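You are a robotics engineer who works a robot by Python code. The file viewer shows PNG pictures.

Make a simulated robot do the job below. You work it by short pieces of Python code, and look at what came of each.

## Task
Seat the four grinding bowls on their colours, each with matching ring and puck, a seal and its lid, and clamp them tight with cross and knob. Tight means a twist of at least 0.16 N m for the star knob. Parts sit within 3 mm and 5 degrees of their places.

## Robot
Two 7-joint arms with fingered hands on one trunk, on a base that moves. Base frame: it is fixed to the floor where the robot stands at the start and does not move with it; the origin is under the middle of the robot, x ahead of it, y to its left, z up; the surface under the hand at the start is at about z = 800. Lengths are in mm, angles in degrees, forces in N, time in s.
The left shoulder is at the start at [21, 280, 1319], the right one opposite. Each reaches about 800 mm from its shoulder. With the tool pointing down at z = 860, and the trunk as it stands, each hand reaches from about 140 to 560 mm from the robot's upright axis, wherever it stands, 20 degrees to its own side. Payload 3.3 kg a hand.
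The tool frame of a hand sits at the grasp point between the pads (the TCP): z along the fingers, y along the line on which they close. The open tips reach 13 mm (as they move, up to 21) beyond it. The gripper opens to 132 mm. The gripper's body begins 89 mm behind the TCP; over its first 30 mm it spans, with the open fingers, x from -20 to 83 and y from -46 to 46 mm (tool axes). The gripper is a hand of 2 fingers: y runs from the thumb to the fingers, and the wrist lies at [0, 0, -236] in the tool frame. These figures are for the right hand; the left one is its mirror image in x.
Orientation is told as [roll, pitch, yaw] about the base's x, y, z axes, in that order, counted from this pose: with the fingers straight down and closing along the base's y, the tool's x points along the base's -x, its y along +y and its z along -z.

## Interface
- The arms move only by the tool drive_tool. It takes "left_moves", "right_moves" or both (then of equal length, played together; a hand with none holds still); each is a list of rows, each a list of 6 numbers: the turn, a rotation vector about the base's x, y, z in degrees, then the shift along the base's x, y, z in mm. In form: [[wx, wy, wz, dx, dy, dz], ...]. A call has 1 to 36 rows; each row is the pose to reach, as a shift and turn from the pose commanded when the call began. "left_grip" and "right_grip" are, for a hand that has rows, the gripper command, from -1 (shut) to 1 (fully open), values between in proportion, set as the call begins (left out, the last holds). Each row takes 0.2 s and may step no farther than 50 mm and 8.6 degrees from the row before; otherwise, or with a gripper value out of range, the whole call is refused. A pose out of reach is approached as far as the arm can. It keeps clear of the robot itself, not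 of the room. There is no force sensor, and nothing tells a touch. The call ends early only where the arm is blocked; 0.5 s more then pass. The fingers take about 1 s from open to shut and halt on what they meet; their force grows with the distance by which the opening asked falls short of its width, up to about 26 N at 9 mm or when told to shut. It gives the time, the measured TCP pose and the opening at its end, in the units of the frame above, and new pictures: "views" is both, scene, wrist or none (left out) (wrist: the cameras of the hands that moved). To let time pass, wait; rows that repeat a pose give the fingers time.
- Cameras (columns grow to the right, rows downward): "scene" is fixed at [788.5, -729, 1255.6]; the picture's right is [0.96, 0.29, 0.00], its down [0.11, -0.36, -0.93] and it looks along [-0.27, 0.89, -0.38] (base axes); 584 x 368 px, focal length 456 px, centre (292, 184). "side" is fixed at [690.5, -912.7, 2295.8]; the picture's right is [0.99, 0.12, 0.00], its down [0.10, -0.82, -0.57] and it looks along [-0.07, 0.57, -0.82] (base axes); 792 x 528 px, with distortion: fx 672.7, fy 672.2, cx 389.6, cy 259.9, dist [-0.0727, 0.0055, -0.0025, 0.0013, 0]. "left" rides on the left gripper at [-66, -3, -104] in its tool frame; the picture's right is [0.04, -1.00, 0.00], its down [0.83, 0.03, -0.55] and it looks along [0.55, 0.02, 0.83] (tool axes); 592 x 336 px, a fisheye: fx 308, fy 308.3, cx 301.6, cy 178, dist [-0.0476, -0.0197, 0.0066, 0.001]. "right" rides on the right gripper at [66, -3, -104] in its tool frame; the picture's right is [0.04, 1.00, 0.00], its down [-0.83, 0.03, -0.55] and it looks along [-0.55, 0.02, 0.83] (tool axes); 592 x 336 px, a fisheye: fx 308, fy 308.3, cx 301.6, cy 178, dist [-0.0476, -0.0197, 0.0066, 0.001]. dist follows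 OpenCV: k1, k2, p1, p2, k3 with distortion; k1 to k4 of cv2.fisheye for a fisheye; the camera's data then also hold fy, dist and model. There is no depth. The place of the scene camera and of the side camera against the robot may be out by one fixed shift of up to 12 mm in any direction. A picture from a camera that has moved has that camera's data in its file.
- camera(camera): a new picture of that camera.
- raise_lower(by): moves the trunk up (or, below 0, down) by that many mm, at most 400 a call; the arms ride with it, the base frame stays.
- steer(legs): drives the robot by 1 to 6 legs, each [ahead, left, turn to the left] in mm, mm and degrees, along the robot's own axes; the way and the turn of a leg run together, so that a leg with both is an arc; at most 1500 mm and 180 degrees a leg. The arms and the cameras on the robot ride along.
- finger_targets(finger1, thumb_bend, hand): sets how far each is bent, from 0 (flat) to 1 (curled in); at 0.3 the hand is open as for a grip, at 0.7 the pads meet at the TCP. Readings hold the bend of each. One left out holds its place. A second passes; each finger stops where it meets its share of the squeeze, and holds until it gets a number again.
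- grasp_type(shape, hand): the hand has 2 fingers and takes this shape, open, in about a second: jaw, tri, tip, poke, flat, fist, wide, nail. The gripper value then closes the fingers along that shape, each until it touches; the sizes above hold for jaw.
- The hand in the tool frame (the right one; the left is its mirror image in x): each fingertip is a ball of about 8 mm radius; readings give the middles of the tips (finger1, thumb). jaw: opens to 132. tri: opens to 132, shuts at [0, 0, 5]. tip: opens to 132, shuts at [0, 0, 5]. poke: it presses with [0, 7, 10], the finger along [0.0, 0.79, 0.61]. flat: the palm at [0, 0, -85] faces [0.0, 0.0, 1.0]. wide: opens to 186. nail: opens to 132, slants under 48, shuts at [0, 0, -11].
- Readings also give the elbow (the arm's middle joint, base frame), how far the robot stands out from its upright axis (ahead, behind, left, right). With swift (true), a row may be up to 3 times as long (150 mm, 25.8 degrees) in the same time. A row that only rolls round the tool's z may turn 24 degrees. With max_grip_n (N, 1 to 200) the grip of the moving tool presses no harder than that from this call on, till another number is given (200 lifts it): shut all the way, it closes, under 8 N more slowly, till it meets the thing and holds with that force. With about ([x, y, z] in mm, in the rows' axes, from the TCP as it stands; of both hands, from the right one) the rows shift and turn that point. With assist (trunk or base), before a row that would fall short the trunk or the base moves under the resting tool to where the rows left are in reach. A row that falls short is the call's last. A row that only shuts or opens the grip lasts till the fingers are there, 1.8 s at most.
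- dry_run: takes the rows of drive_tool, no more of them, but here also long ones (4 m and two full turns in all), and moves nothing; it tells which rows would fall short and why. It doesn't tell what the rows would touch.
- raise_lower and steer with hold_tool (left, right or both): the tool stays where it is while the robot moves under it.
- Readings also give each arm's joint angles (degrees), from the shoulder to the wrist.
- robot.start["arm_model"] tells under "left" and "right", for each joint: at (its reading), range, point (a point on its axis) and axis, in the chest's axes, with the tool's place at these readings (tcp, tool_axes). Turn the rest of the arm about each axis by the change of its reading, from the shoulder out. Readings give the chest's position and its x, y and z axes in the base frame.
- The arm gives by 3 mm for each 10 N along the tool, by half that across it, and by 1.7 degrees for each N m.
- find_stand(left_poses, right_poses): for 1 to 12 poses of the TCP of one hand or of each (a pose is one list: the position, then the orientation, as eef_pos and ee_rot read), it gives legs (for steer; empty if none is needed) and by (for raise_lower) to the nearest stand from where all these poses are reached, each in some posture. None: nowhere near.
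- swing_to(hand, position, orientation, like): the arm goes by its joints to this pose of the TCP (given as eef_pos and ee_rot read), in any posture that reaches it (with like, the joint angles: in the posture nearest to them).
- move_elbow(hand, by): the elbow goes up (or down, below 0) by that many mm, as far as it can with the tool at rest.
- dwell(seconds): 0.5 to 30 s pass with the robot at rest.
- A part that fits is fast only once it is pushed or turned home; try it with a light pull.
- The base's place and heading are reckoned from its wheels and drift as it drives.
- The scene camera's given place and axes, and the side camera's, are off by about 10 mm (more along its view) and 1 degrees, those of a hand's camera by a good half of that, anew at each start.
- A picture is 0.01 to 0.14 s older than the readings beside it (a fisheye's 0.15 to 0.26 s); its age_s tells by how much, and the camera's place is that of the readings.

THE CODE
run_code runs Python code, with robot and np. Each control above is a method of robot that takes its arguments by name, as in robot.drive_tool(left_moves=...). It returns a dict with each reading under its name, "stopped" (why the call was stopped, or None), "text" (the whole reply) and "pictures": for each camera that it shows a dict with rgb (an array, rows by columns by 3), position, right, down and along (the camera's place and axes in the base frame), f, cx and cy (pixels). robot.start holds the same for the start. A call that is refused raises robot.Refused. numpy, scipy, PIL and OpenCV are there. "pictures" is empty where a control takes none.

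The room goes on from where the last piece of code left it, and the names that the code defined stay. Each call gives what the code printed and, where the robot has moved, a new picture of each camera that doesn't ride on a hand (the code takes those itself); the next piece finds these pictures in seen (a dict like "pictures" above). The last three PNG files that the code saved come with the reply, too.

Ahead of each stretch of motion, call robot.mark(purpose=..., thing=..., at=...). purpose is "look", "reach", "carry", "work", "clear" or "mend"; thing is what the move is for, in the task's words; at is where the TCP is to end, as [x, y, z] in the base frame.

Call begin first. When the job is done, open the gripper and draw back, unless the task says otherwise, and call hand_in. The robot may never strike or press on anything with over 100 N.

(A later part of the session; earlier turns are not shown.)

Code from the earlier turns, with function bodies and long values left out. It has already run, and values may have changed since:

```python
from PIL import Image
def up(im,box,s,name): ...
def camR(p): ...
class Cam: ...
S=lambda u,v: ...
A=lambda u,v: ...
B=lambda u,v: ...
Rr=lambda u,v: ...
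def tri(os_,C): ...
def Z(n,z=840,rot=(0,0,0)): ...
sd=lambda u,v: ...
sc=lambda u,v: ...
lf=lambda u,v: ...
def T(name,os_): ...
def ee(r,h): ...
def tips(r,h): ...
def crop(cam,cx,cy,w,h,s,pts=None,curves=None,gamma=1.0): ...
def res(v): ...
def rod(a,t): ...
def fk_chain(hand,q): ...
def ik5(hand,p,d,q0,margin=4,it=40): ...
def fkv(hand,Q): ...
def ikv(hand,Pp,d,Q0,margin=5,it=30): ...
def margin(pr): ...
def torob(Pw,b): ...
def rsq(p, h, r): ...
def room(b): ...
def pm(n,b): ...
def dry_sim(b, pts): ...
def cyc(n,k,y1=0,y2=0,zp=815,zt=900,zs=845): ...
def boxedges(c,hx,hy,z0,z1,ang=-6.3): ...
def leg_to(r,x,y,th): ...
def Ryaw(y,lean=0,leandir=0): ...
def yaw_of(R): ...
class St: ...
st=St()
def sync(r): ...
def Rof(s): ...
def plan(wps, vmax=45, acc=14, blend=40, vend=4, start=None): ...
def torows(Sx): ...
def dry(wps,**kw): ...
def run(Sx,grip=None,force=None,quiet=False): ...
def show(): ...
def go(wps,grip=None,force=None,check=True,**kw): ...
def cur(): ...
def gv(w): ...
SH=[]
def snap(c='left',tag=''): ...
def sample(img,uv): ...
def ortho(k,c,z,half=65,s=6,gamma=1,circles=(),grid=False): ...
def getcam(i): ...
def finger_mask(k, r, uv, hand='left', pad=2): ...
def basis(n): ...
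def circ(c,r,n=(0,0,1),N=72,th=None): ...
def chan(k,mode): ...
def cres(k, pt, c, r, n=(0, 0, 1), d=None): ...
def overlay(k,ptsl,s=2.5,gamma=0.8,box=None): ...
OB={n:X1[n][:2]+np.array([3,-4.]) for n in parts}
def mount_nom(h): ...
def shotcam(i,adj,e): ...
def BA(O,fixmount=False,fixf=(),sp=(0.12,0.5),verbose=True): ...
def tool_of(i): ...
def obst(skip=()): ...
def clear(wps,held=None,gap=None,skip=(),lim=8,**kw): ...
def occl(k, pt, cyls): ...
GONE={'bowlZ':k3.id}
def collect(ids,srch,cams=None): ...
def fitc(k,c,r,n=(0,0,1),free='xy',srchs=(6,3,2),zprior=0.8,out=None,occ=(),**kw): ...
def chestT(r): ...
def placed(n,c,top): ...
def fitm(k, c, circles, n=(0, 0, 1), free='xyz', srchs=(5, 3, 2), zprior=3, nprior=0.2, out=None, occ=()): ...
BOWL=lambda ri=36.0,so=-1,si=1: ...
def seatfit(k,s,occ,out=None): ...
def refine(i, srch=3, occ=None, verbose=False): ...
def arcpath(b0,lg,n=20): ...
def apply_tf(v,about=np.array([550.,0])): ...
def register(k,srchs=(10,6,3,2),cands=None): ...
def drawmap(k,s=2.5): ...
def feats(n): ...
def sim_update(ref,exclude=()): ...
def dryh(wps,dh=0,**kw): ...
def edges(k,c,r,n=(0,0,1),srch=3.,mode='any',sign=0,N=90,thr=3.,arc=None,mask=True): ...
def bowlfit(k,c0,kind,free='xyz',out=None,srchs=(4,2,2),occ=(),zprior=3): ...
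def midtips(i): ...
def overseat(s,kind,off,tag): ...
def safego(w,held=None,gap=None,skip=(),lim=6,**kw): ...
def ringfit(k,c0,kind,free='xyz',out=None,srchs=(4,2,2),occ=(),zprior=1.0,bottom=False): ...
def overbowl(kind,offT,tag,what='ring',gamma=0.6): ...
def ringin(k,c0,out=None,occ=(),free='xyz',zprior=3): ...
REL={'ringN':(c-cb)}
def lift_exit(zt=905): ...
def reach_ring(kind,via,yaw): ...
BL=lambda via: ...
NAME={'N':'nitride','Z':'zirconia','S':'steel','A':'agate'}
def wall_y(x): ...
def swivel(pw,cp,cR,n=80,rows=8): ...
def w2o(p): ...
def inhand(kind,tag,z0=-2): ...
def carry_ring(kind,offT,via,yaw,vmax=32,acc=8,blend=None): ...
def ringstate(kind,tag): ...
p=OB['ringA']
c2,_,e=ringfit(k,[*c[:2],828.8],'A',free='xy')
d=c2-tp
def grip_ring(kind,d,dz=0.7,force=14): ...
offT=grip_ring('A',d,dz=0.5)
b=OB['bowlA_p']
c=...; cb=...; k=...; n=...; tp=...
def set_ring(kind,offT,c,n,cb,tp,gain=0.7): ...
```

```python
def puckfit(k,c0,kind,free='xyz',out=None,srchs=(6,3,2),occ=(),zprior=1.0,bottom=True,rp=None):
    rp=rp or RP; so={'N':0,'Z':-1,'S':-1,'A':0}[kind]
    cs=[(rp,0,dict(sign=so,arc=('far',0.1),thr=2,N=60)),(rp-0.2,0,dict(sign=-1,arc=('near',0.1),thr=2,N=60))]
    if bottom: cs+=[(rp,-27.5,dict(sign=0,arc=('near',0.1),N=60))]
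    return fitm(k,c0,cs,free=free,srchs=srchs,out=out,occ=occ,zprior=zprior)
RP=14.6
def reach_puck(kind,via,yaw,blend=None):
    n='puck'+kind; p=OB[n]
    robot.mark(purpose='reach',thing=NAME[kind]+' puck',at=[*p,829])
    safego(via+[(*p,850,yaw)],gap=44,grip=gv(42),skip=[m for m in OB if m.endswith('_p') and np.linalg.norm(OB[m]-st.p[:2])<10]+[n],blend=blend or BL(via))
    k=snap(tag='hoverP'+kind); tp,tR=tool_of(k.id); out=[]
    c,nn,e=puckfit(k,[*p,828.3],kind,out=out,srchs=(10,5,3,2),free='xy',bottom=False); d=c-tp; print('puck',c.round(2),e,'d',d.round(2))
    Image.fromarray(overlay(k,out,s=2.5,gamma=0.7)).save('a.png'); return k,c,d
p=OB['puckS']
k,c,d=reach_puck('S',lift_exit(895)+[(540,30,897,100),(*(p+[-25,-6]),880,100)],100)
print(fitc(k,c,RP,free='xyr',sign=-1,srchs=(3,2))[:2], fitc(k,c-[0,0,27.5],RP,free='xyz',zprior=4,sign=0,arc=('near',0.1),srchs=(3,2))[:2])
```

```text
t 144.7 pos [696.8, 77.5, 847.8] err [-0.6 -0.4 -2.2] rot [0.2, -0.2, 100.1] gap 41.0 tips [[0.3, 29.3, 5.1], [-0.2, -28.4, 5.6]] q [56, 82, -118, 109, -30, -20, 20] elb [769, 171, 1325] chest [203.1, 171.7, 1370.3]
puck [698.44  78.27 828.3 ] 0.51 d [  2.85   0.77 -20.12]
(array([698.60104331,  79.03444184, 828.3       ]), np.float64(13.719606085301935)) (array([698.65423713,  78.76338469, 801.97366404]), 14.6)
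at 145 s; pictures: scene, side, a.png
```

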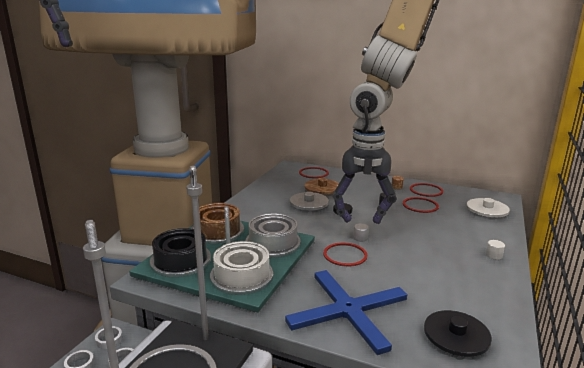

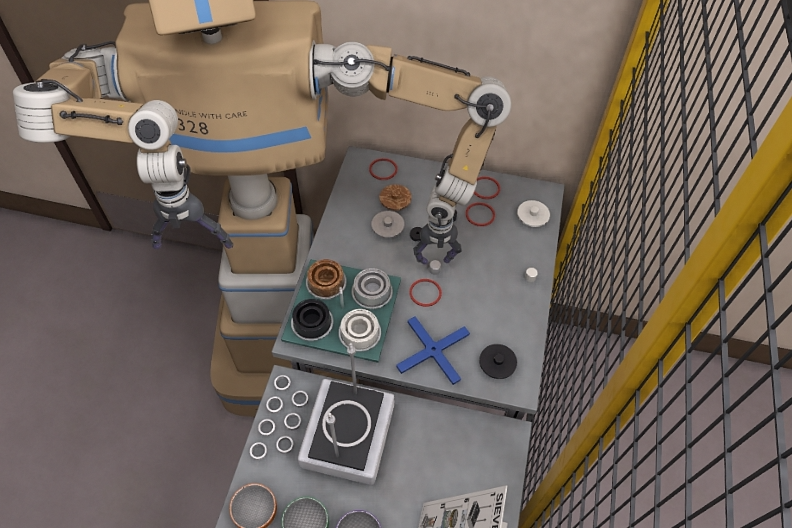

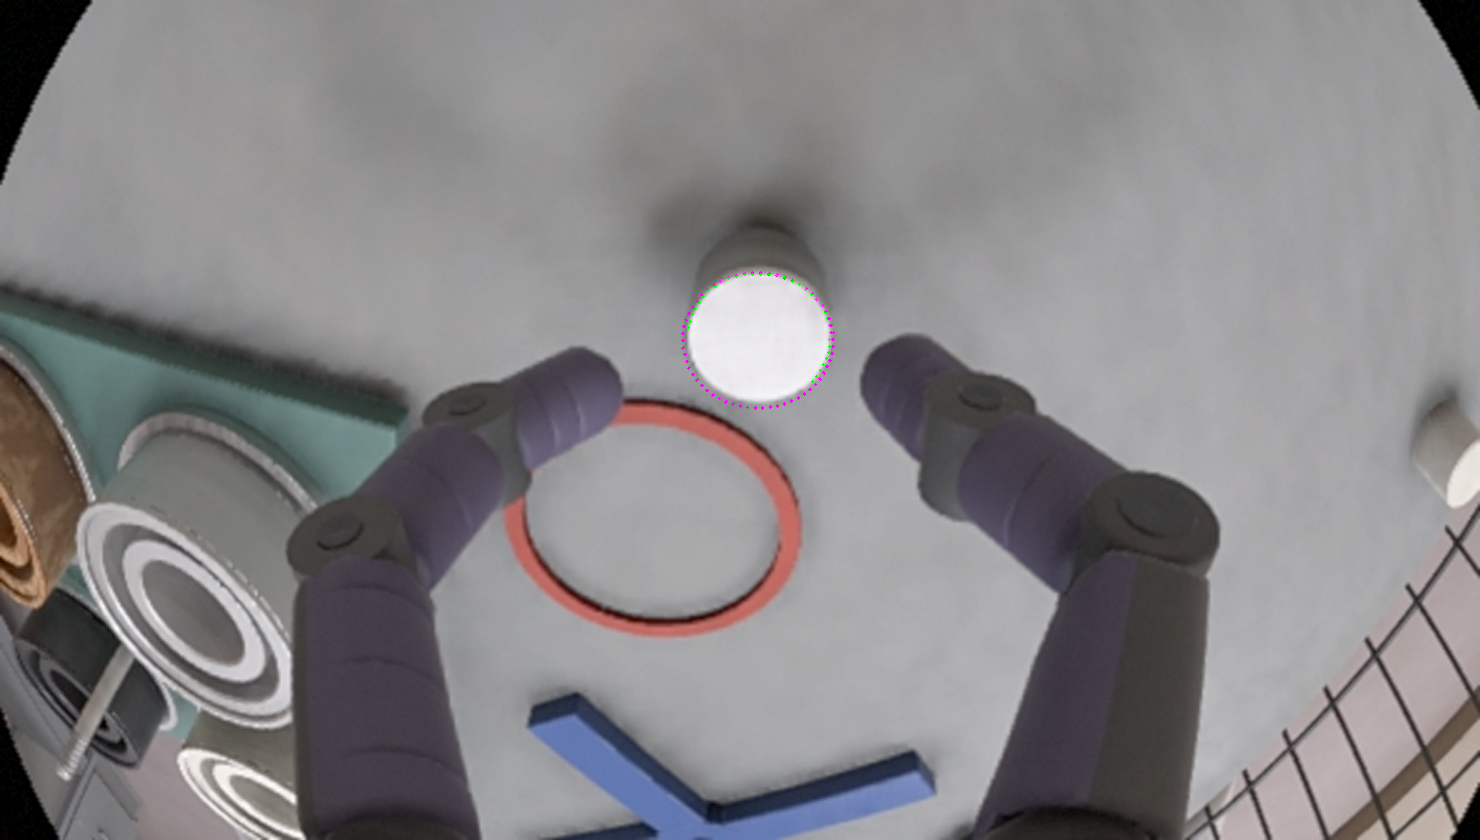

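```python
RP=13.8
def puckfit(k,c0,kind,free='xyz',out=None,srchs=(6,3,2),occ=(),zprior=1.0,bottom=True):
    so={'N':0,'Z':-1,'S':-1,'A':0}[kind]; rf={'S':13.8,'Z':14.3}.get(kind,14.4)
    cs=[(rf,0,dict(sign=so,arc=('far',0.1),thr=2,N=60)),(13.8,0,dict(sign=-1,arc=('near',0.1),thr=2,N=60))]
    if bottom: cs+=[(14.3,-27.3,dict(sign=0,arc=('near',0.1),N=60))]
    return fitm(k,c0,cs,free=free,srchs=srchs,out=out,occ=occ,zprior=zprior)
def finger_mask(k,r,uv,hand='left',pad=0.7):
    p,R=tool_of(k.id) if hand=='left' else ee(r,hand); 
    if hasattr(k,'tp'): p=k.tp
    d=k.ray(uv); bad=np.zeros(len(d),bool)
    for t,sg in zip(r[hand+'_fingertips'],(1,-1)):
        t=np.array(t); ay=abs(t[1]); f=np.clip((74-ay)/45,0,1.2)
        kn2=np.array([0,sg*(ay+(12 if sg>0 else 7)*f+1),t[2]-(16 if sg>0 else 17)]); kn1=np.array([0,sg*(0.42*ay+39),-38]); base=np.array([0,sg*32,-84])
        for a,b,ra,rb in [(t,kn2,8,9),(kn2,kn1,12,13),(kn1,base,14,14)]:
            for s in np.linspace(0,1,7):
                c=p+R@(a+(b-a)*s)-k.t; bad|=np.linalg.norm(np.cross(d,c),axis=1)<ra+(rb-ra)*s+pad
    return bad
def grip_puck(kind,d,dz=0.7,force=12):
    n='puck'+kind; t=st.p[:2]+d[:2]; z=st.p[2]+d[2]+dz; y=st.yaw
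    go([(*t,z+10,y),(*t,z,y)],vmax=10,acc=6,vend=3)
    k=snap(tag='atP'+kind); tp,tR=tool_of(k.id); out=[]
    c,nn,e=puckfit(k,[*tp[:2],828.3],kind,out=out,free='xyz',zprior=0.8,srchs=(8,4,2)); o_=tR.T@(c-tp); print('  at puck',o_.round(2),e)
    if abs(o_[0])>1.5 or abs(o_[1])>2.2 or not -2<o_[2]<2.2:
        assert np.linalg.norm(o_)<6
        run([cur()+[*(0.7*(c-tp)[:2]),-0.7*(o_[2]-0.5),0,0,0]])
    run([cur()],grip=-1,force=force)
    k=snap(tag='gripP'+kind); GONE[n]=k.id; del OB[n]; tp,tR=tool_of(k.id); out2=[]
    c,nn,e=puckfit(k,[*tp[:2],828.3],kind,out=out2,free='xyz',zprior=0.8,srchs=(6,3,2)); o_=tR.T@(c-tp); print('  in hand',o_.round(2),e)
    Image.fromarray(overlay(k,out2,s=5,gamma=0.8,box=(220,70,380,220))).save('b.png')
    assert 18<st.r['left_finger_gap']<30
    return o_
tp,tR=tool_of(k.id); c,nn,e=puckfit(k,c,'S',free='xy',bottom=False); d=c-tp; print(d,e)
offT=grip_puck('S',d)
robot.mark(purpose='carry',thing='steel puck',at=[*OB['bowlS_p'],868])
go([(*st.p[:2],850,100)],vmax=8,acc=4)
k=snap(tag='liftPS'); tp,tR=tool_of(k.id); out=[]
c,nn,e=puckfit(k,tp+tR@offT,'S',out=out,free='xyzn',zprior=1); print((tR.T@(c-tp)).round(2),nn.round(3),e)
Image.fromarray(overlay(k,out,s=5,gamma=0.8,box=(220,70,380,220))).save('a.png')
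```

```text
[  3.00390024   1.53282218 -20.11780979] 0.23
t 145.6 pos [697.3, 79.8, 829.5] err [-3.1  0.4 -1.1] rot [0.2, -0.2, 100.1] gap 41.0 tips [[0.3, 29.3, 5.1], [-0.2, -28.4, 5.6]] q [58, 78, -124, 104, -25, -19, 20] elb [766, 155, 1315] chest [203.0, 171.4, 1370.5]
  at puck [0.05 2.87 1.37] 0.17
t 146.1 pos [697.0, 79.4, 829.0] err [-1.5  0.4 -1. ] rot [0.3, -0.1, 100.2] gap 41.0 tips [[0.3, 29.3, 5.1], [-0.2, -28.4, 5.6]] q [58, 78, -124, 104, -25, -19, 20] elb [767, 156, 1310] chest [203.0, 171.5, 1370.5]
t 147.5 pos [697.2, 79.4, 828.7] err [-1.3  0.4 -1.3] rot [0.3, -0.1, 100.2] gap 25.7 tips [[-0.4, 20.5, 5.4], [0.2, -19.8, 3.8]] q [58, 78, -124, 104, -25, -19, 20] elb [767, 156, 1310] chest [203.2, 171.6, 1370.5]
  in hand [-0.29  0.98 -1.42] 0.26
t 148.6 pos [697.5, 78.5, 850.0] err [-1.  -0.5  0. ] rot [0.3, 0.0, 100.0] gap 25.7 tips [[-0.4, 20.5, 5.4], [0.2, -19.8, 3.8]] q [60, 82, -122, 109, -30, -20, 20] elb [770, 168, 1327] chest [203.2, 171.7, 1370.5]
[-0.3   0.94 -1.51] [-0.007  0.002  1.   ] 0.24
at 149 s; pictures: scene, side, b.png, a.png
```

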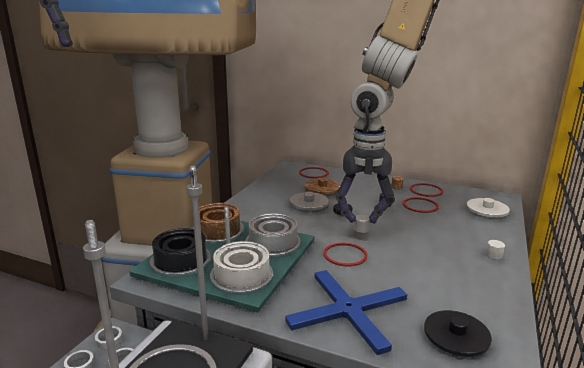

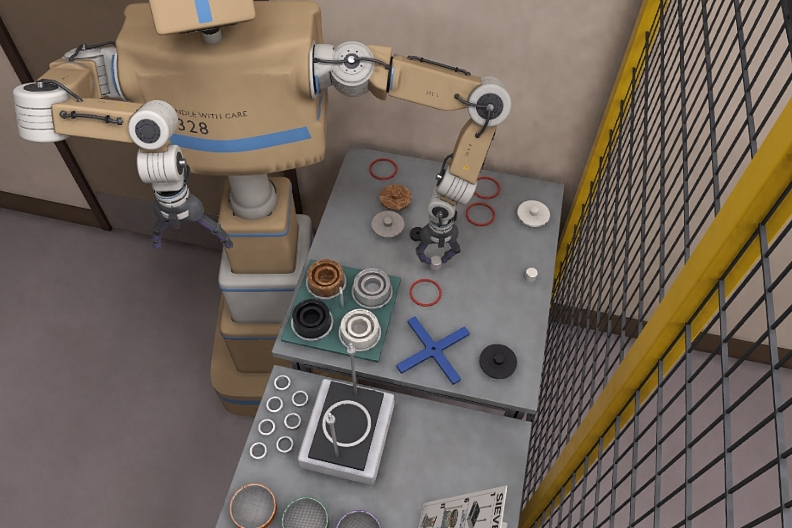

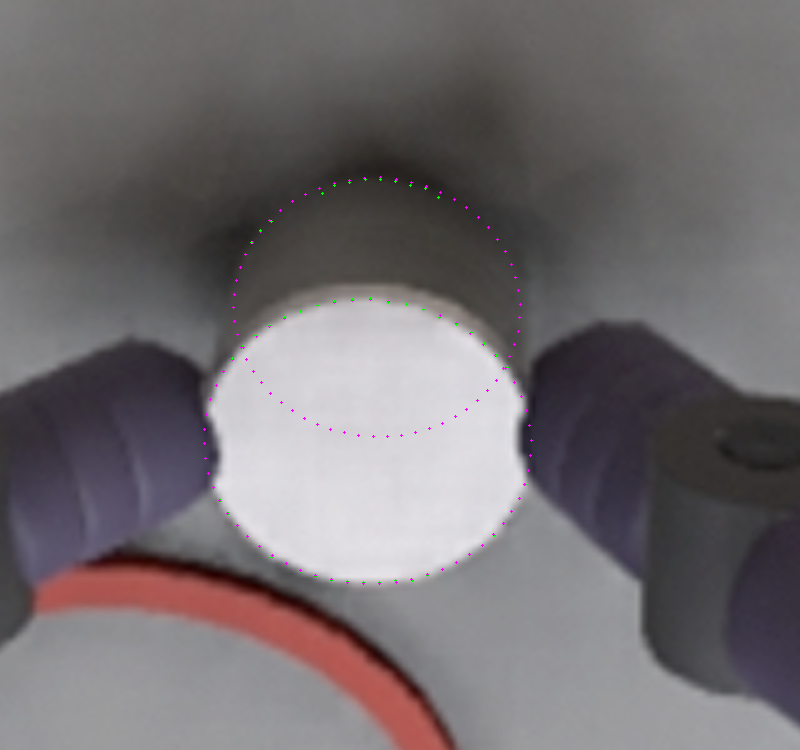

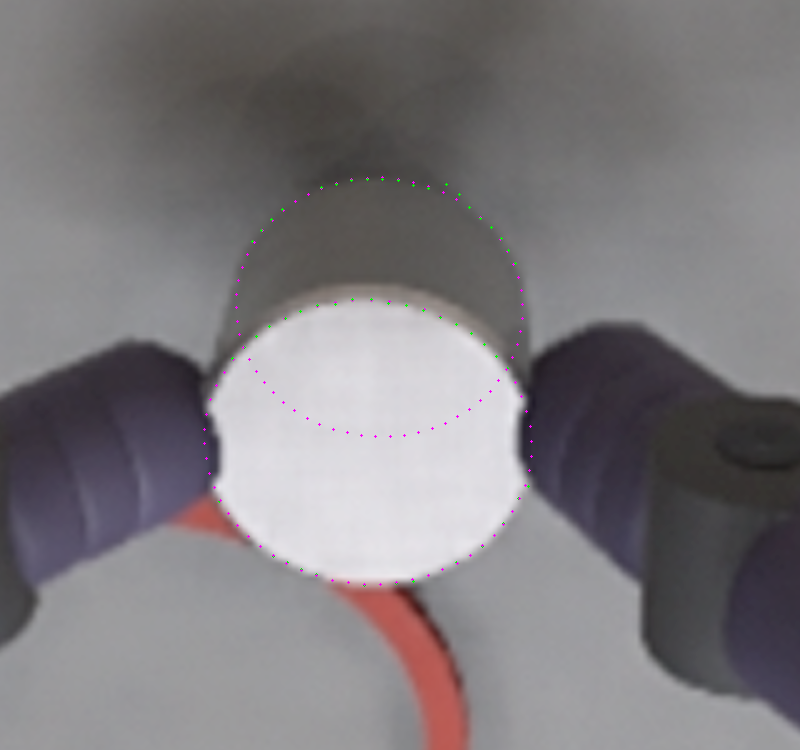

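```python
def overring(kind,offT,tag,gamma=0.8):
    k=snap(tag=tag); tp,tR=tool_of(k.id); out=[]
    c,n,e=puckfit(k,tp+tR@offT,kind,free='xyzn',zprior=0.7,out=out,srchs=(4,2,2))
    occ=[(c[:2],15.5,c[2]-29,c[2]+0.5)]
    cb,_,eb=bowlfit(k,[*OB['bowl'+kind+'_p'],858.3],kind,out=out,occ=occ,zprior=1.0,srchs=(6,3,2))
    cr,_,er=ringin(k,cb+[*REL['ring'+kind][:2],-3.6],out=out,occ=occ,zprior=0.4)
    tg=np.r_[(cb[:2]+cr[:2])/2,cr[2]]
    dl=tg-(c-14*n); print('tp',tp.round(1),'puck',c.round(2),n.round(3),e,'bowl',cb.round(2),eb,'ring-bowl',(cr-cb).round(2),er,'delta',dl.round(2),'offT',(tR.T@(c-tp)).round(2))
    Image.fromarray(overlay(k,out,s=4,gamma=gamma,box=(170,20,440,280))).save('a.png'); return k,c,n,tg,tp
def carry_puck(kind,offT,via,yaw,vmax=32,acc=8,blend=None):
    b=OB['bowl'+kind+'_p']; t=b-(Ryaw(yaw)@offT)[:2]
    robot.mark(purpose='carry',thing=NAME[kind]+' puck',at=[*t,868])
    safego(via+[(*t,879,yaw)],held=(15,28),skip=['bowl'+kind+'_p'],vmax=vmax,acc=acc,blend=blend or [30]+[50]*(len(via)-2)+[20])
    assert st.r['left_finger_gap']>18,'lost'
    return overring(kind,offT,'puckOver'+kind)
for kk,v in {'N':(398.4,-121.5),'Z':(521.0,-138.8),'S':(538.3,-15.6),'A':(415.8,1.0)}.items(): OB['bowl'+kk+'_p']=np.array(v)
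b=OB['bowlS_p']
k,c,n,tg,tp=carry_puck('S',offT,[(*st.p[:2],895,100),(*(b+[2,1]),905,100)],100,blend=[35,20])
```

```text
t 151.6 pos [539.0, -15.8, 879.0] err [-0.3 -0.1  0. ] rot [0.1, -0.1, 100.1] gap 25.7 tips [[-0.4, 20.5, 5.4], [0.2, -19.8, 3.8]] q [67, 52, -113, 118, -58, -31, 64] elb [714, 29, 1279] chest [202.6, 171.1, 1370.2]
tp [538.4 -16.7 878.9] puck [537.44 -16.5  879.69] [-0.011 -0.011  1.   ] 0.2 bowl [538.45 -14.66 856.61] 0.64 ring-bowl [ 0.94 -0.02 -4.47] 0.21 delta [  1.32   1.67 -13.56] offT [-0.34  0.89 -0.75]
at 152 s; pictures: scene, side, a.png
```

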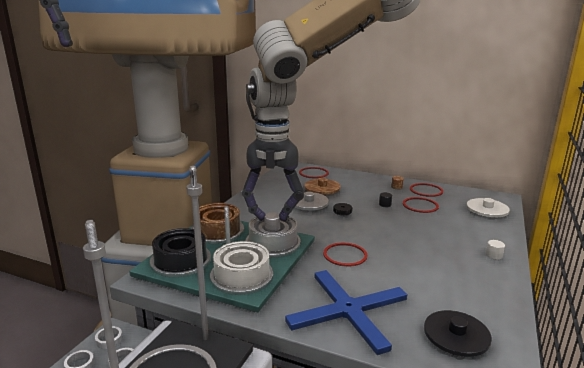

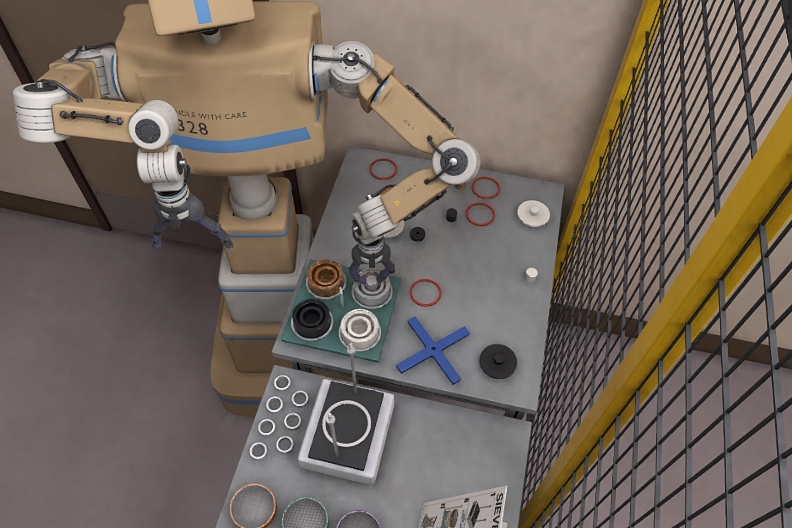

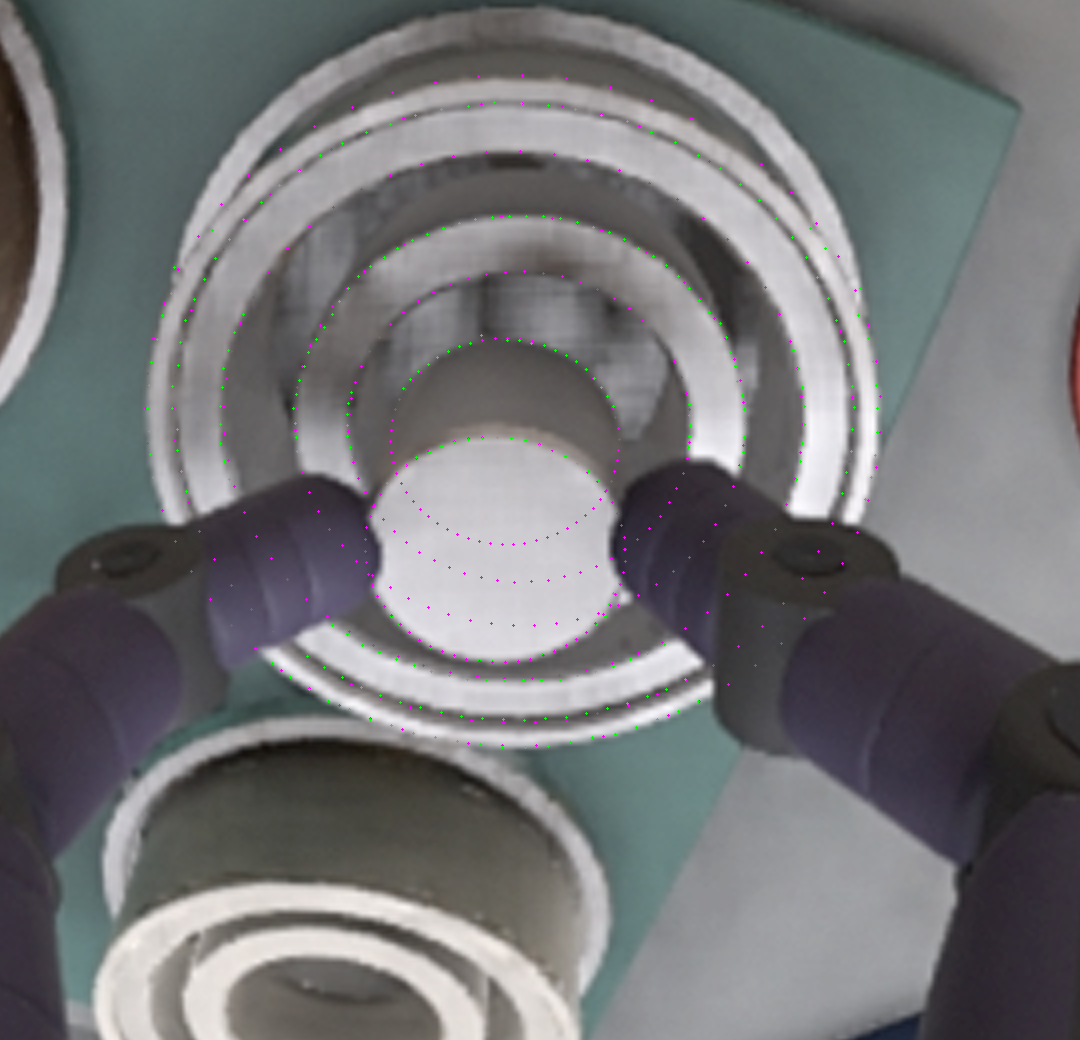

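```python
def set_puck(kind,offT,c,n,tg,tp,gain=0.75):
    t=st.p[:2]+gain*(tg-(c-14*n))[:2]; zr=(st.r['left_eef_pos'][2]+tp[2])/2; z=st.p[2]+868.5-zr; y=st.yaw
    go([(*t,z+5,y),(*t,z,y)],vmax=6,acc=4,vend=2)
    for it in range(3):
        k,c,n,tg,tp=overring(kind,offT,'puckIn'+kind)
        dl=(tg-(c-14*n))[:2]
        if np.linalg.norm(dl)>3.5: raise RuntimeError('check')
        if np.linalg.norm(dl)<1.1 or it==2: break
        run([cur()+[*(0.7*dl),0,0,0,0]])
    robot.mark(purpose='clear',thing=NAME[kind]+' puck',at=[*st.p[:2],900])
    run([cur()],grip=gv(32))
    return puckstate(kind,'puckRel'+kind)
def puckstate(kind,tag):
    k=snap(tag=tag); out=[]
    cb,_,eb=bowlfit(k,[*OB['bowl'+kind+'_p'],858.3],kind,out=out,zprior=1.0,srchs=(6,3,2))
    cr,_,er=ringin(k,cb+[*REL['ring'+kind][:2],-3.6],out=out,zprior=0.4)
    c,_,e=fitm(k,cr,[(13.9,0,dict(sign=-1,thr=2,N=60))],free='xy',srchs=(9,5,2),out=out)
    print('ring-bowl',(cr-cb).round(2),er,'puck-bowl',(c-cb).round(2),e); REL['puck'+kind]=c-cb; REL['ring'+kind]=cr-cb
    Image.fromarray(overlay(k,out,s=4,gamma=0.7,box=(170,20,440,280))).save('b.png')
set_puck('S',offT,c,n,tg,tp)
```

```text
t 152.5 pos [539.1, -16.0, 867.5] err [-1.2 -1.5 -1. ] rot [0.1, -0.1, 100.1] gap 25.7 tips [[-0.4, 20.5, 5.4], [0.2, -19.8, 3.8]] q [65, 52, -113, 116, -56, -32, 62] elb [710, 33, 1278] chest [202.6, 171.1, 1370.2]
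tp [539.2 -14.8 867.6] puck [538.41 -15.47 866.15] [-0.008 -0.022  1.   ] 0.28 bowl [538.47 -13.67 857.84] 0.86 ring-bowl [ 1.05  0.01 -4.65] 0.22 delta [0.47 1.5  1.03] offT [0.57 0.9  1.44]
t 153.0 pos [541.4, -13.6, 866.9] err [ 0.8 -0.2 -1.6] rot [0.3, 0.0, 100.2] gap 25.7 tips [[-0.4, 20.5, 5.4], [0.2, -19.8, 3.8]] q [65, 52, -113, 117, -56, -32, 61] elb [710, 33, 1274] chest [202.5, 171.1, 1370.2]
tp [539.4 -15.1 868.4] puck [538.57 -15.73 867.04] [-0.013 -0.022  1.   ] 0.24 bowl [538.1  -14.18 859.75] 0.97 ring-bowl [ 1.    0.02 -4.59] 0.16 delta [-0.16  1.25  2.11] offT [0.53 0.89 1.35]
t 153.5 pos [540.1, -13.8, 868.8] err [-0.4 -1.3  0.3] rot [0.4, 0.0, 100.2] gap 25.7 tips [[-0.4, 20.5, 5.4], [0.2, -19.8, 3.8]] q [65, 52, -113, 117, -56, -32, 62] elb [713, 33, 1277] chest [202.5, 171.1, 1370.2]
tp [540.  -14.6 869.4] puck [539.19 -15.18 868.28] [-0.008 -0.026  1.   ] 0.23 bowl [538.23 -15.04 860.26] 0.86 ring-bowl [ 0.82  0.08 -4.19] 0.24 delta [-0.67 -0.19  1.79] offT [0.39 0.87 1.11]
t 154.4 pos [539.9, -14.0, 868.4] err [-0.6 -1.5 -0.1] rot [0.2, -0.1, 100.0] gap 30.7 tips [[0.2, 22.3, 5.4], [-0.2, -23.2, 4.8]] q [65, 52, -113, 117, -56, -32, 62] elb [714, 34, 1276] chest [202.4, 171.2, 1370.2]
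ring-bowl [ 0.81  0.14 -3.81] 0.17 puck-bowl [ 0.78  3.12 -3.81] 0.36
at 154 s; pictures: scene, side, a.png, b.png
```

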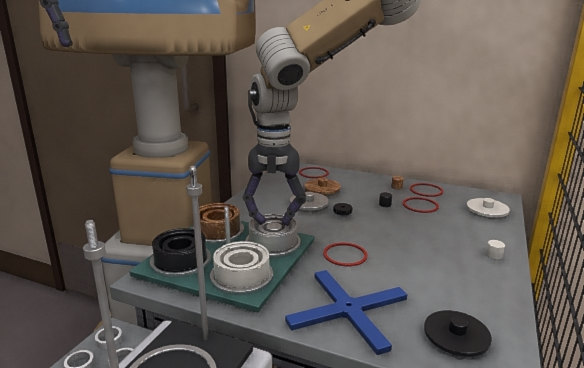

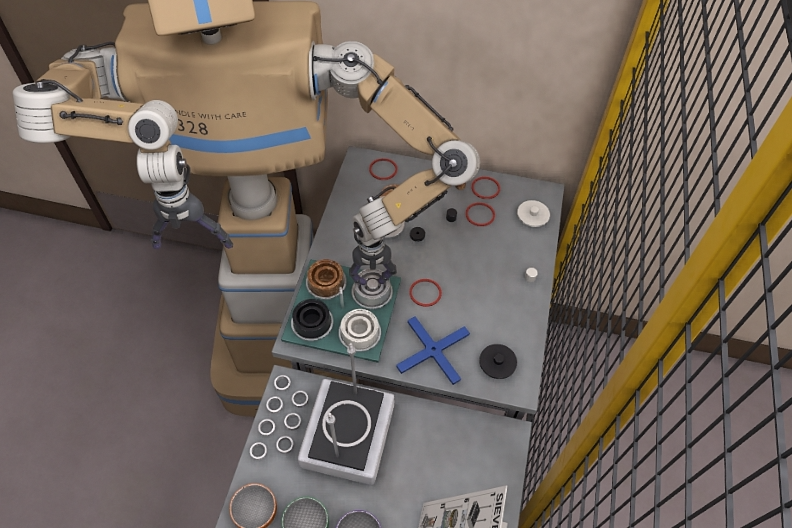

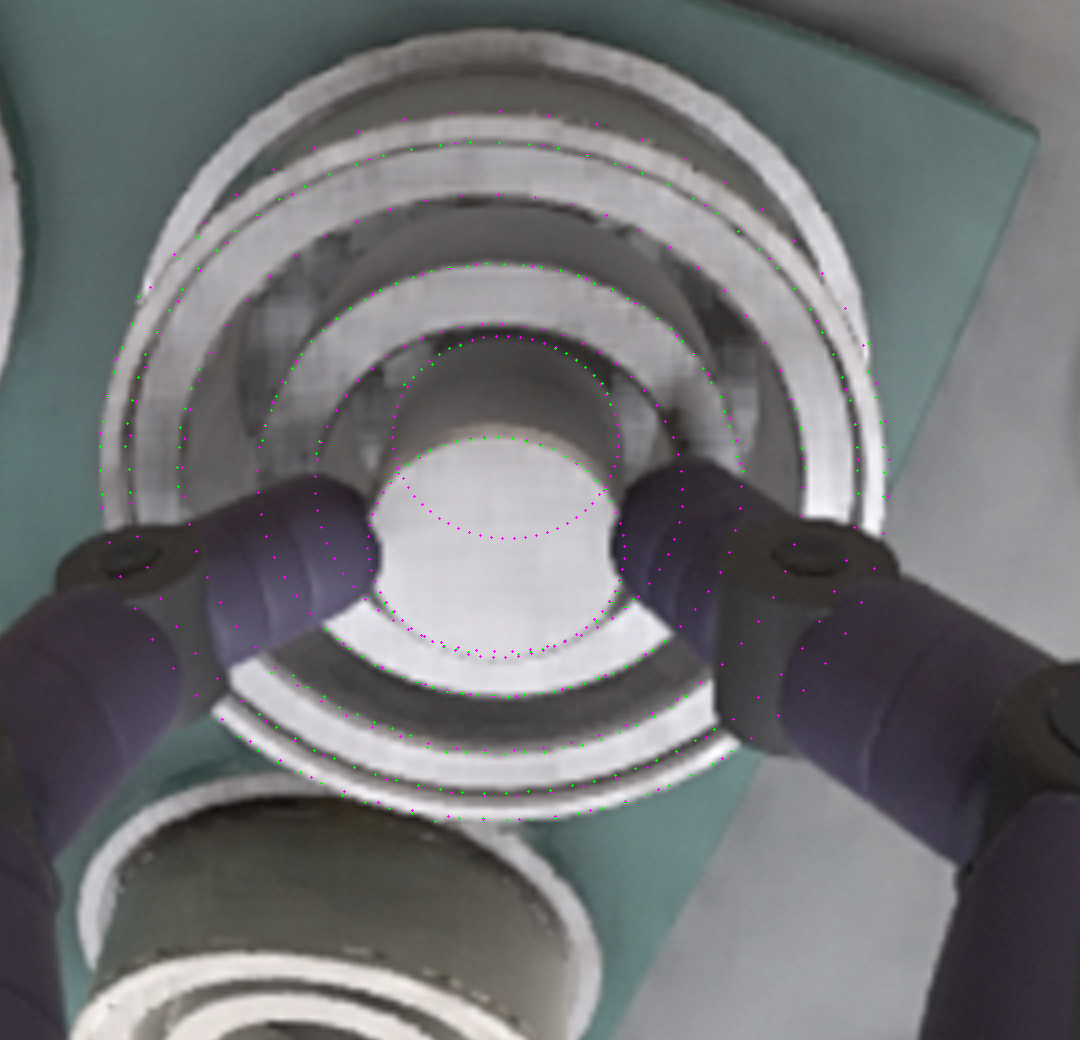

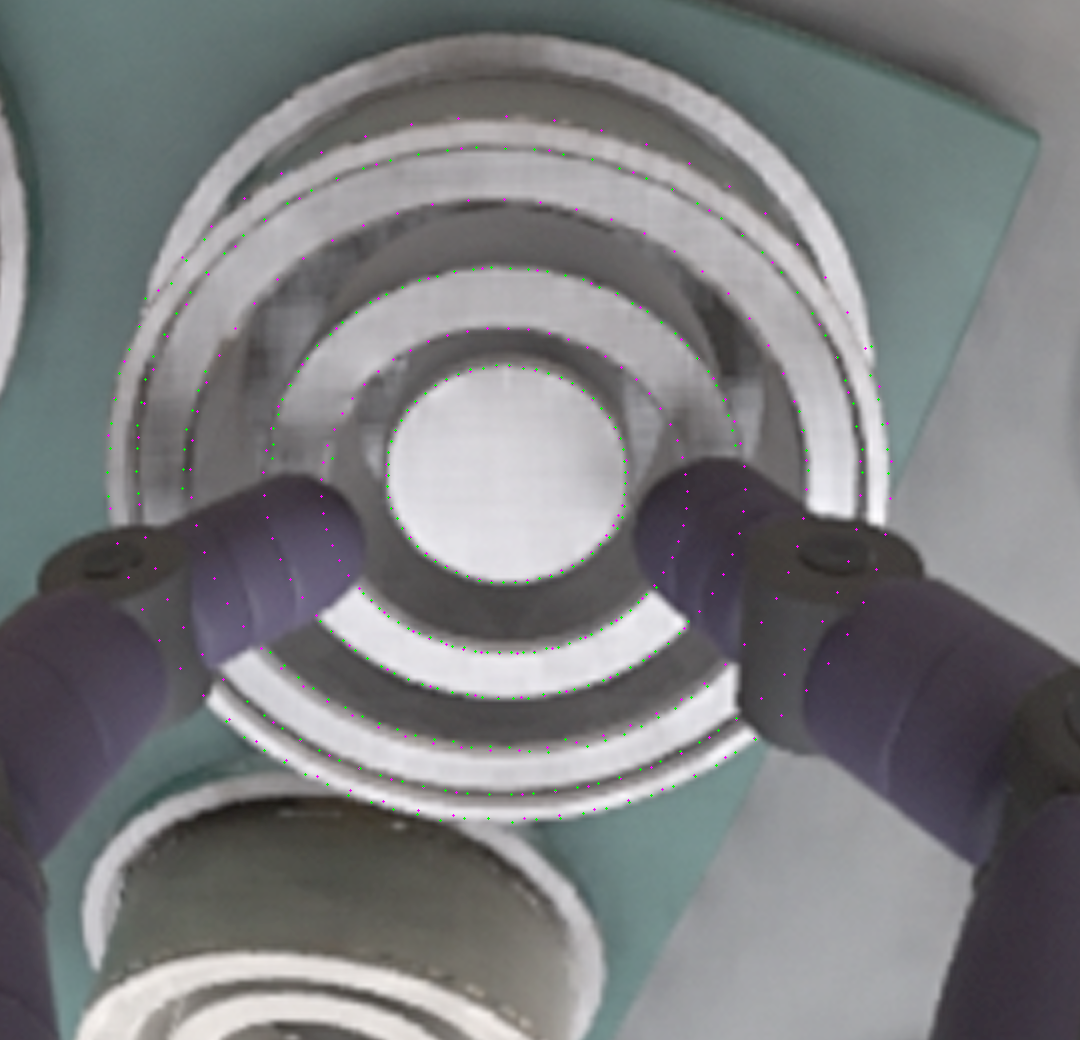

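```python
k=getcam([i for i,s in enumerate(SH) if s['tag']=='puckRelS'][0]); tp,tR=tool_of(k.id)
cr,_,er=ringin(k,[539,-15,854.5],zprior=3); c,_,e=fitm(k,cr-[0,-2,0.5],[(13.8,0,dict(sign=-1,thr=2,N=60))],free='xyz',zprior=3,srchs=(9,5,2)); print(tp,cr,c,e)
t=st.p[:2]+(c-tp)[:2]+[0,3]; zt=st.p[2]+(cr[2]-0.3+13-tp[2]); print(t,zt)
robot.mark(purpose='mend',thing='steel puck',at=[*(t-[0,3]),zt-1.5])
run([[*t,zt+3.5,100,0,0]],quiet=True)
run([cur()],grip=gv(6))
run([[*t,zt,100,0,0],[*t,zt-1.8,100,0,0],[*t,zt-1.8,100,0,0]])
run([cur()+[0,-1,0,0,0,0],cur()+[-0.1,-2,0,0,0,0],cur()+[-0.2,-3,0,0,0,0]])
def puckstate(kind,tag,guess=(0,0)):
    k=snap(tag=tag); out=[]
    cb,_,eb=bowlfit(k,[*OB['bowl'+kind+'_p'],858.3],kind,out=out,zprior=1.0,srchs=(6,3,2))
    cr,_,er=ringin(k,cb+[*REL['ring'+kind][:2],-3.6],out=out,zprior=0.4)
    c,_,e=fitm(k,cr+[*guess,-0.3],[(13.9,0,dict(sign=-1,thr=2,N=60))],free='xy',srchs=(9,5,2),out=out)
    print('ring-bowl',(cr-cb).round(2),er,'puck-bowl',(c-cb).round(2),e); REL['puck'+kind]=c-cb; REL['ring'+kind]=cr-cb
    Image.fromarray(overlay(k,out,s=4,gamma=0.7,box=(170,20,440,280))).save('b.png')
puckstate('S','nudgeP')
```

```text
[539.72829028 -14.81251122 868.86412088] [539.44946244 -15.69884906 854.99060702] [539.39456041 -11.83465506 856.81651062] 0.16
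[540.19813002  -6.55850074] 867.3562437099741
t 156.3 pos [540.6, -6.8, 870.3] err [ 0.4 -0.2 -0.6] rot [0.2, -0.1, 100.0] gap 6.0 tips [[-0.2, 9.1, 3.7], [-0.2, -9.3, 3.8]] q [64, 53, -113, 118, -56, -33, 62] elb [711, 36, 1277] chest [202.5, 171.2, 1370.2]
t 157.1 pos [539.3, -8.0, 864.9] err [-0.9 -1.4 -0.7] rot [0.2, -0.1, 100.0] gap 6.0 tips [[0.1, 11.1, 4.4], [-0.7, -11.1, 5.6]] q [64, 53, -113, 117, -55, -33, 61] elb [710, 40, 1272] chest [202.3, 171.3, 1370.2]
t 158.0 pos [539.6, -7.5, 865.1] err [-0.4  2.1 -0.5] rot [0.2, -0.1, 100.3] gap 5.9 tips [[0.1, 11.1, 4.4], [0.3, -11.9, 4.8]] q [64, 52, -113, 117, -55, -33, 61] elb [713, 39, 1272] chest [202.4, 171.3, 1370.2]
ring-bowl [ 0.94  0.28 -3.7 ] 0.18 puck-bowl [ 0.88  3.02 -4.  ] 0.38
at 158 s; pictures: scene, side, b.png
```

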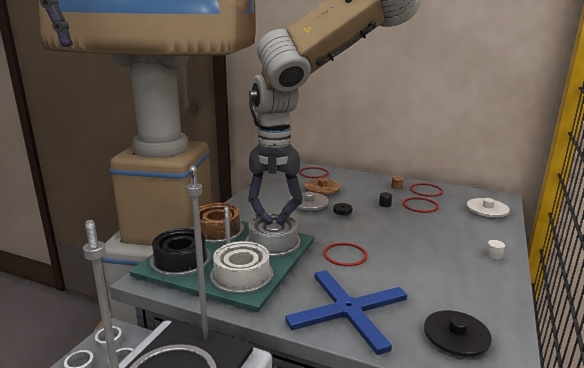

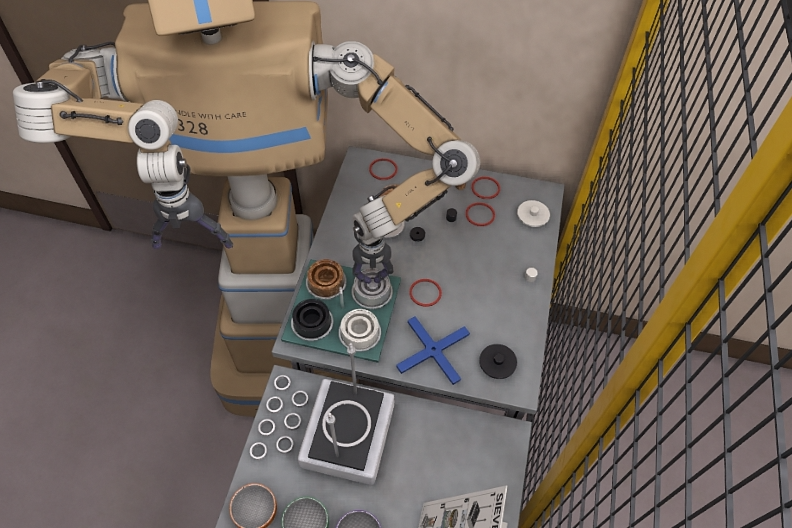

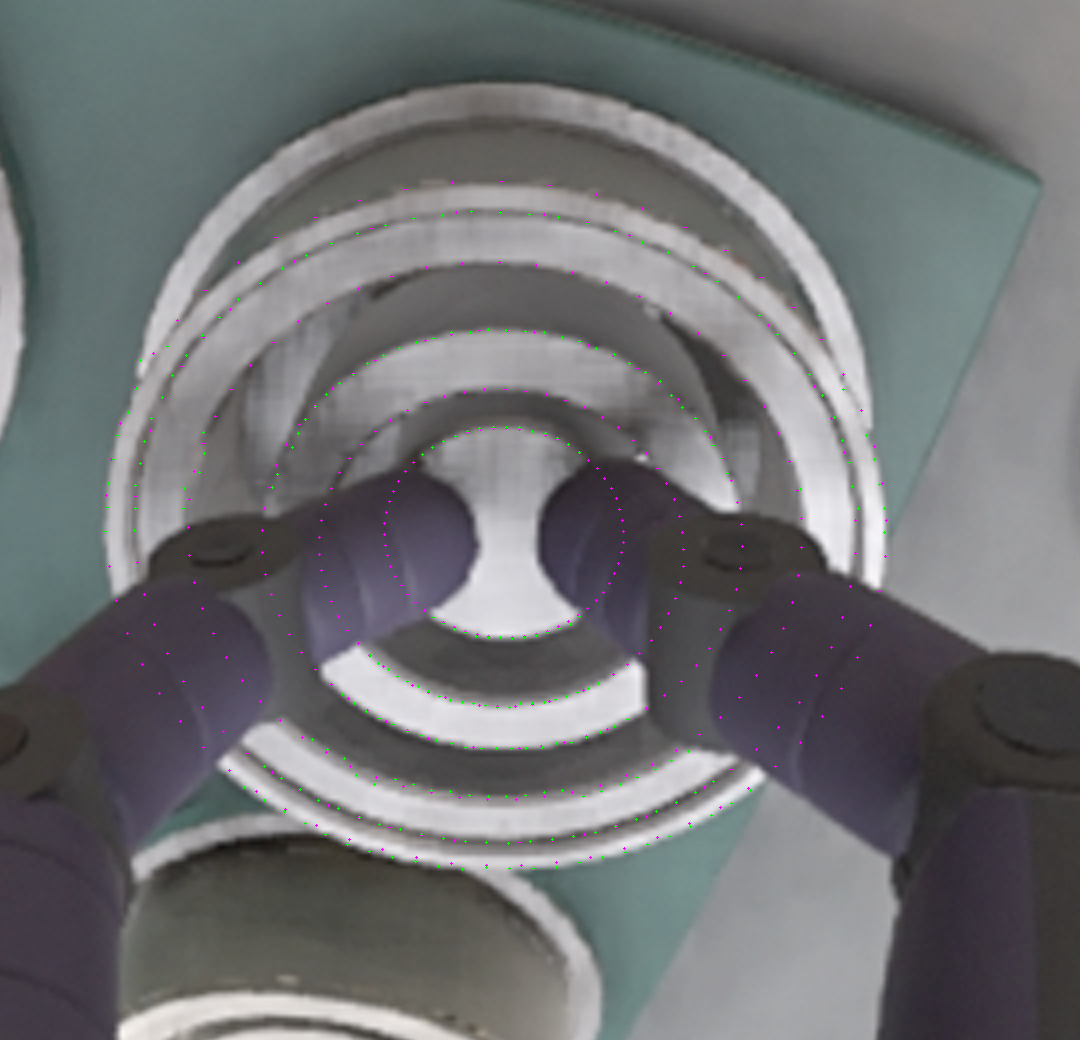

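```python
import inspect
x=puckstate('S','S nudge check')
print(st.r['text'][:1500])
```

```text
ring-bowl [ 0.93  0.28 -3.72] 0.19 puck-bowl [ 0.91  3.03 -4.02] 0.36
time: 158.0
left_eef_pos: [539.6, -7.5, 865.1]
left_ee_rot: [0.2, -0.1, 100.3]
left_finger_gap: 5.9
left_shape: jaw
left_bend: [0.68, 0.68]
left_fingertips: [[0.1, 11.1, 4.4], [0.3, -11.9, 4.8]]
left_joint angles: [63.9, 52.5, -112.9, 117.2, -55.2, -33.1, 61.4]
left_elbow: [712.8, 38.6, 1271.6]
right_eef_pos: [193.3, -170.8, 1195.3]
right_ee_rot: [-0.1, 0.1, -83.8]
right_finger_gap: 132.0
right_shape: jaw
right_bend: [0.3, 0.3]
right_fingertips: [[-0.4, 74.6, 5.7], [0.6, -74.1, 4.5]]
right_joint angles: [117.9, -1.3, -95.4, 90.7, -83.6, 27.6, 92.2]
right_elbow: [-15.3, -128.5, 1501.1]
left joints allow a turn about the tool's z of: [240.0, -110.0]
trunk travel left (down, up): [-653.0, 108.0]
robot x, y, heading: [200.5, 174.0, -83.9]
stands out: [383.0, 304.0, 567.0, 331.0]
chest position: [202.4, 171.3, 1370.2]
chest axes: [[0.1076, -0.9942, -0.0051], [0.9942, 0.1076, -0.0016], [0.0021, -0.0049, 1.0]]
at 158 s; pictures: b.png
```

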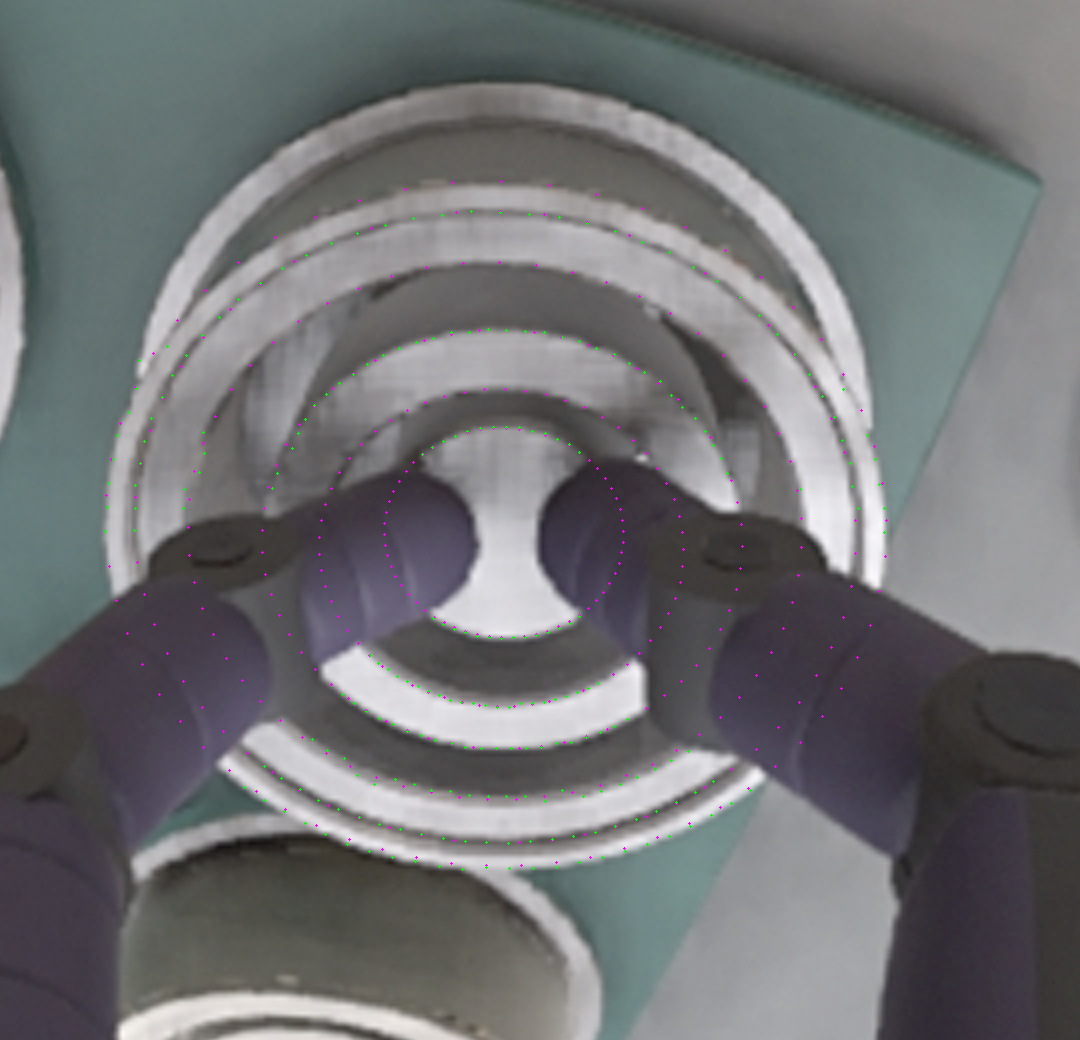

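```python
robot.mark(purpose='mend',thing='steel puck',at=[539.5,-12.6,865])
run([cur()+[-0.3,-1.2,-0.6,0,0,0],cur()+[-0.6,-3.0,-0.7,0,0,0]])
puckstate('S','S nudge2')
```

```text
t 158.7 pos [538.9, -11.1, 866.2] err [-0.5  1.5  1.3] rot [0.2, -0.2, 100.1] gap 5.9 tips [[0.1, 11.1, 4.4], [0.0, -11.4, 5.4]] q [64, 52, -113, 117, -55, -33, 61] elb [714, 36, 1272] chest [202.3, 171.3, 1370.3]
ring-bowl [ 0.81  0.16 -4.31] 0.2 puck-bowl [ 0.8   2.92 -4.61] 0.26
at 159 s; pictures: scene, side, b.png
```

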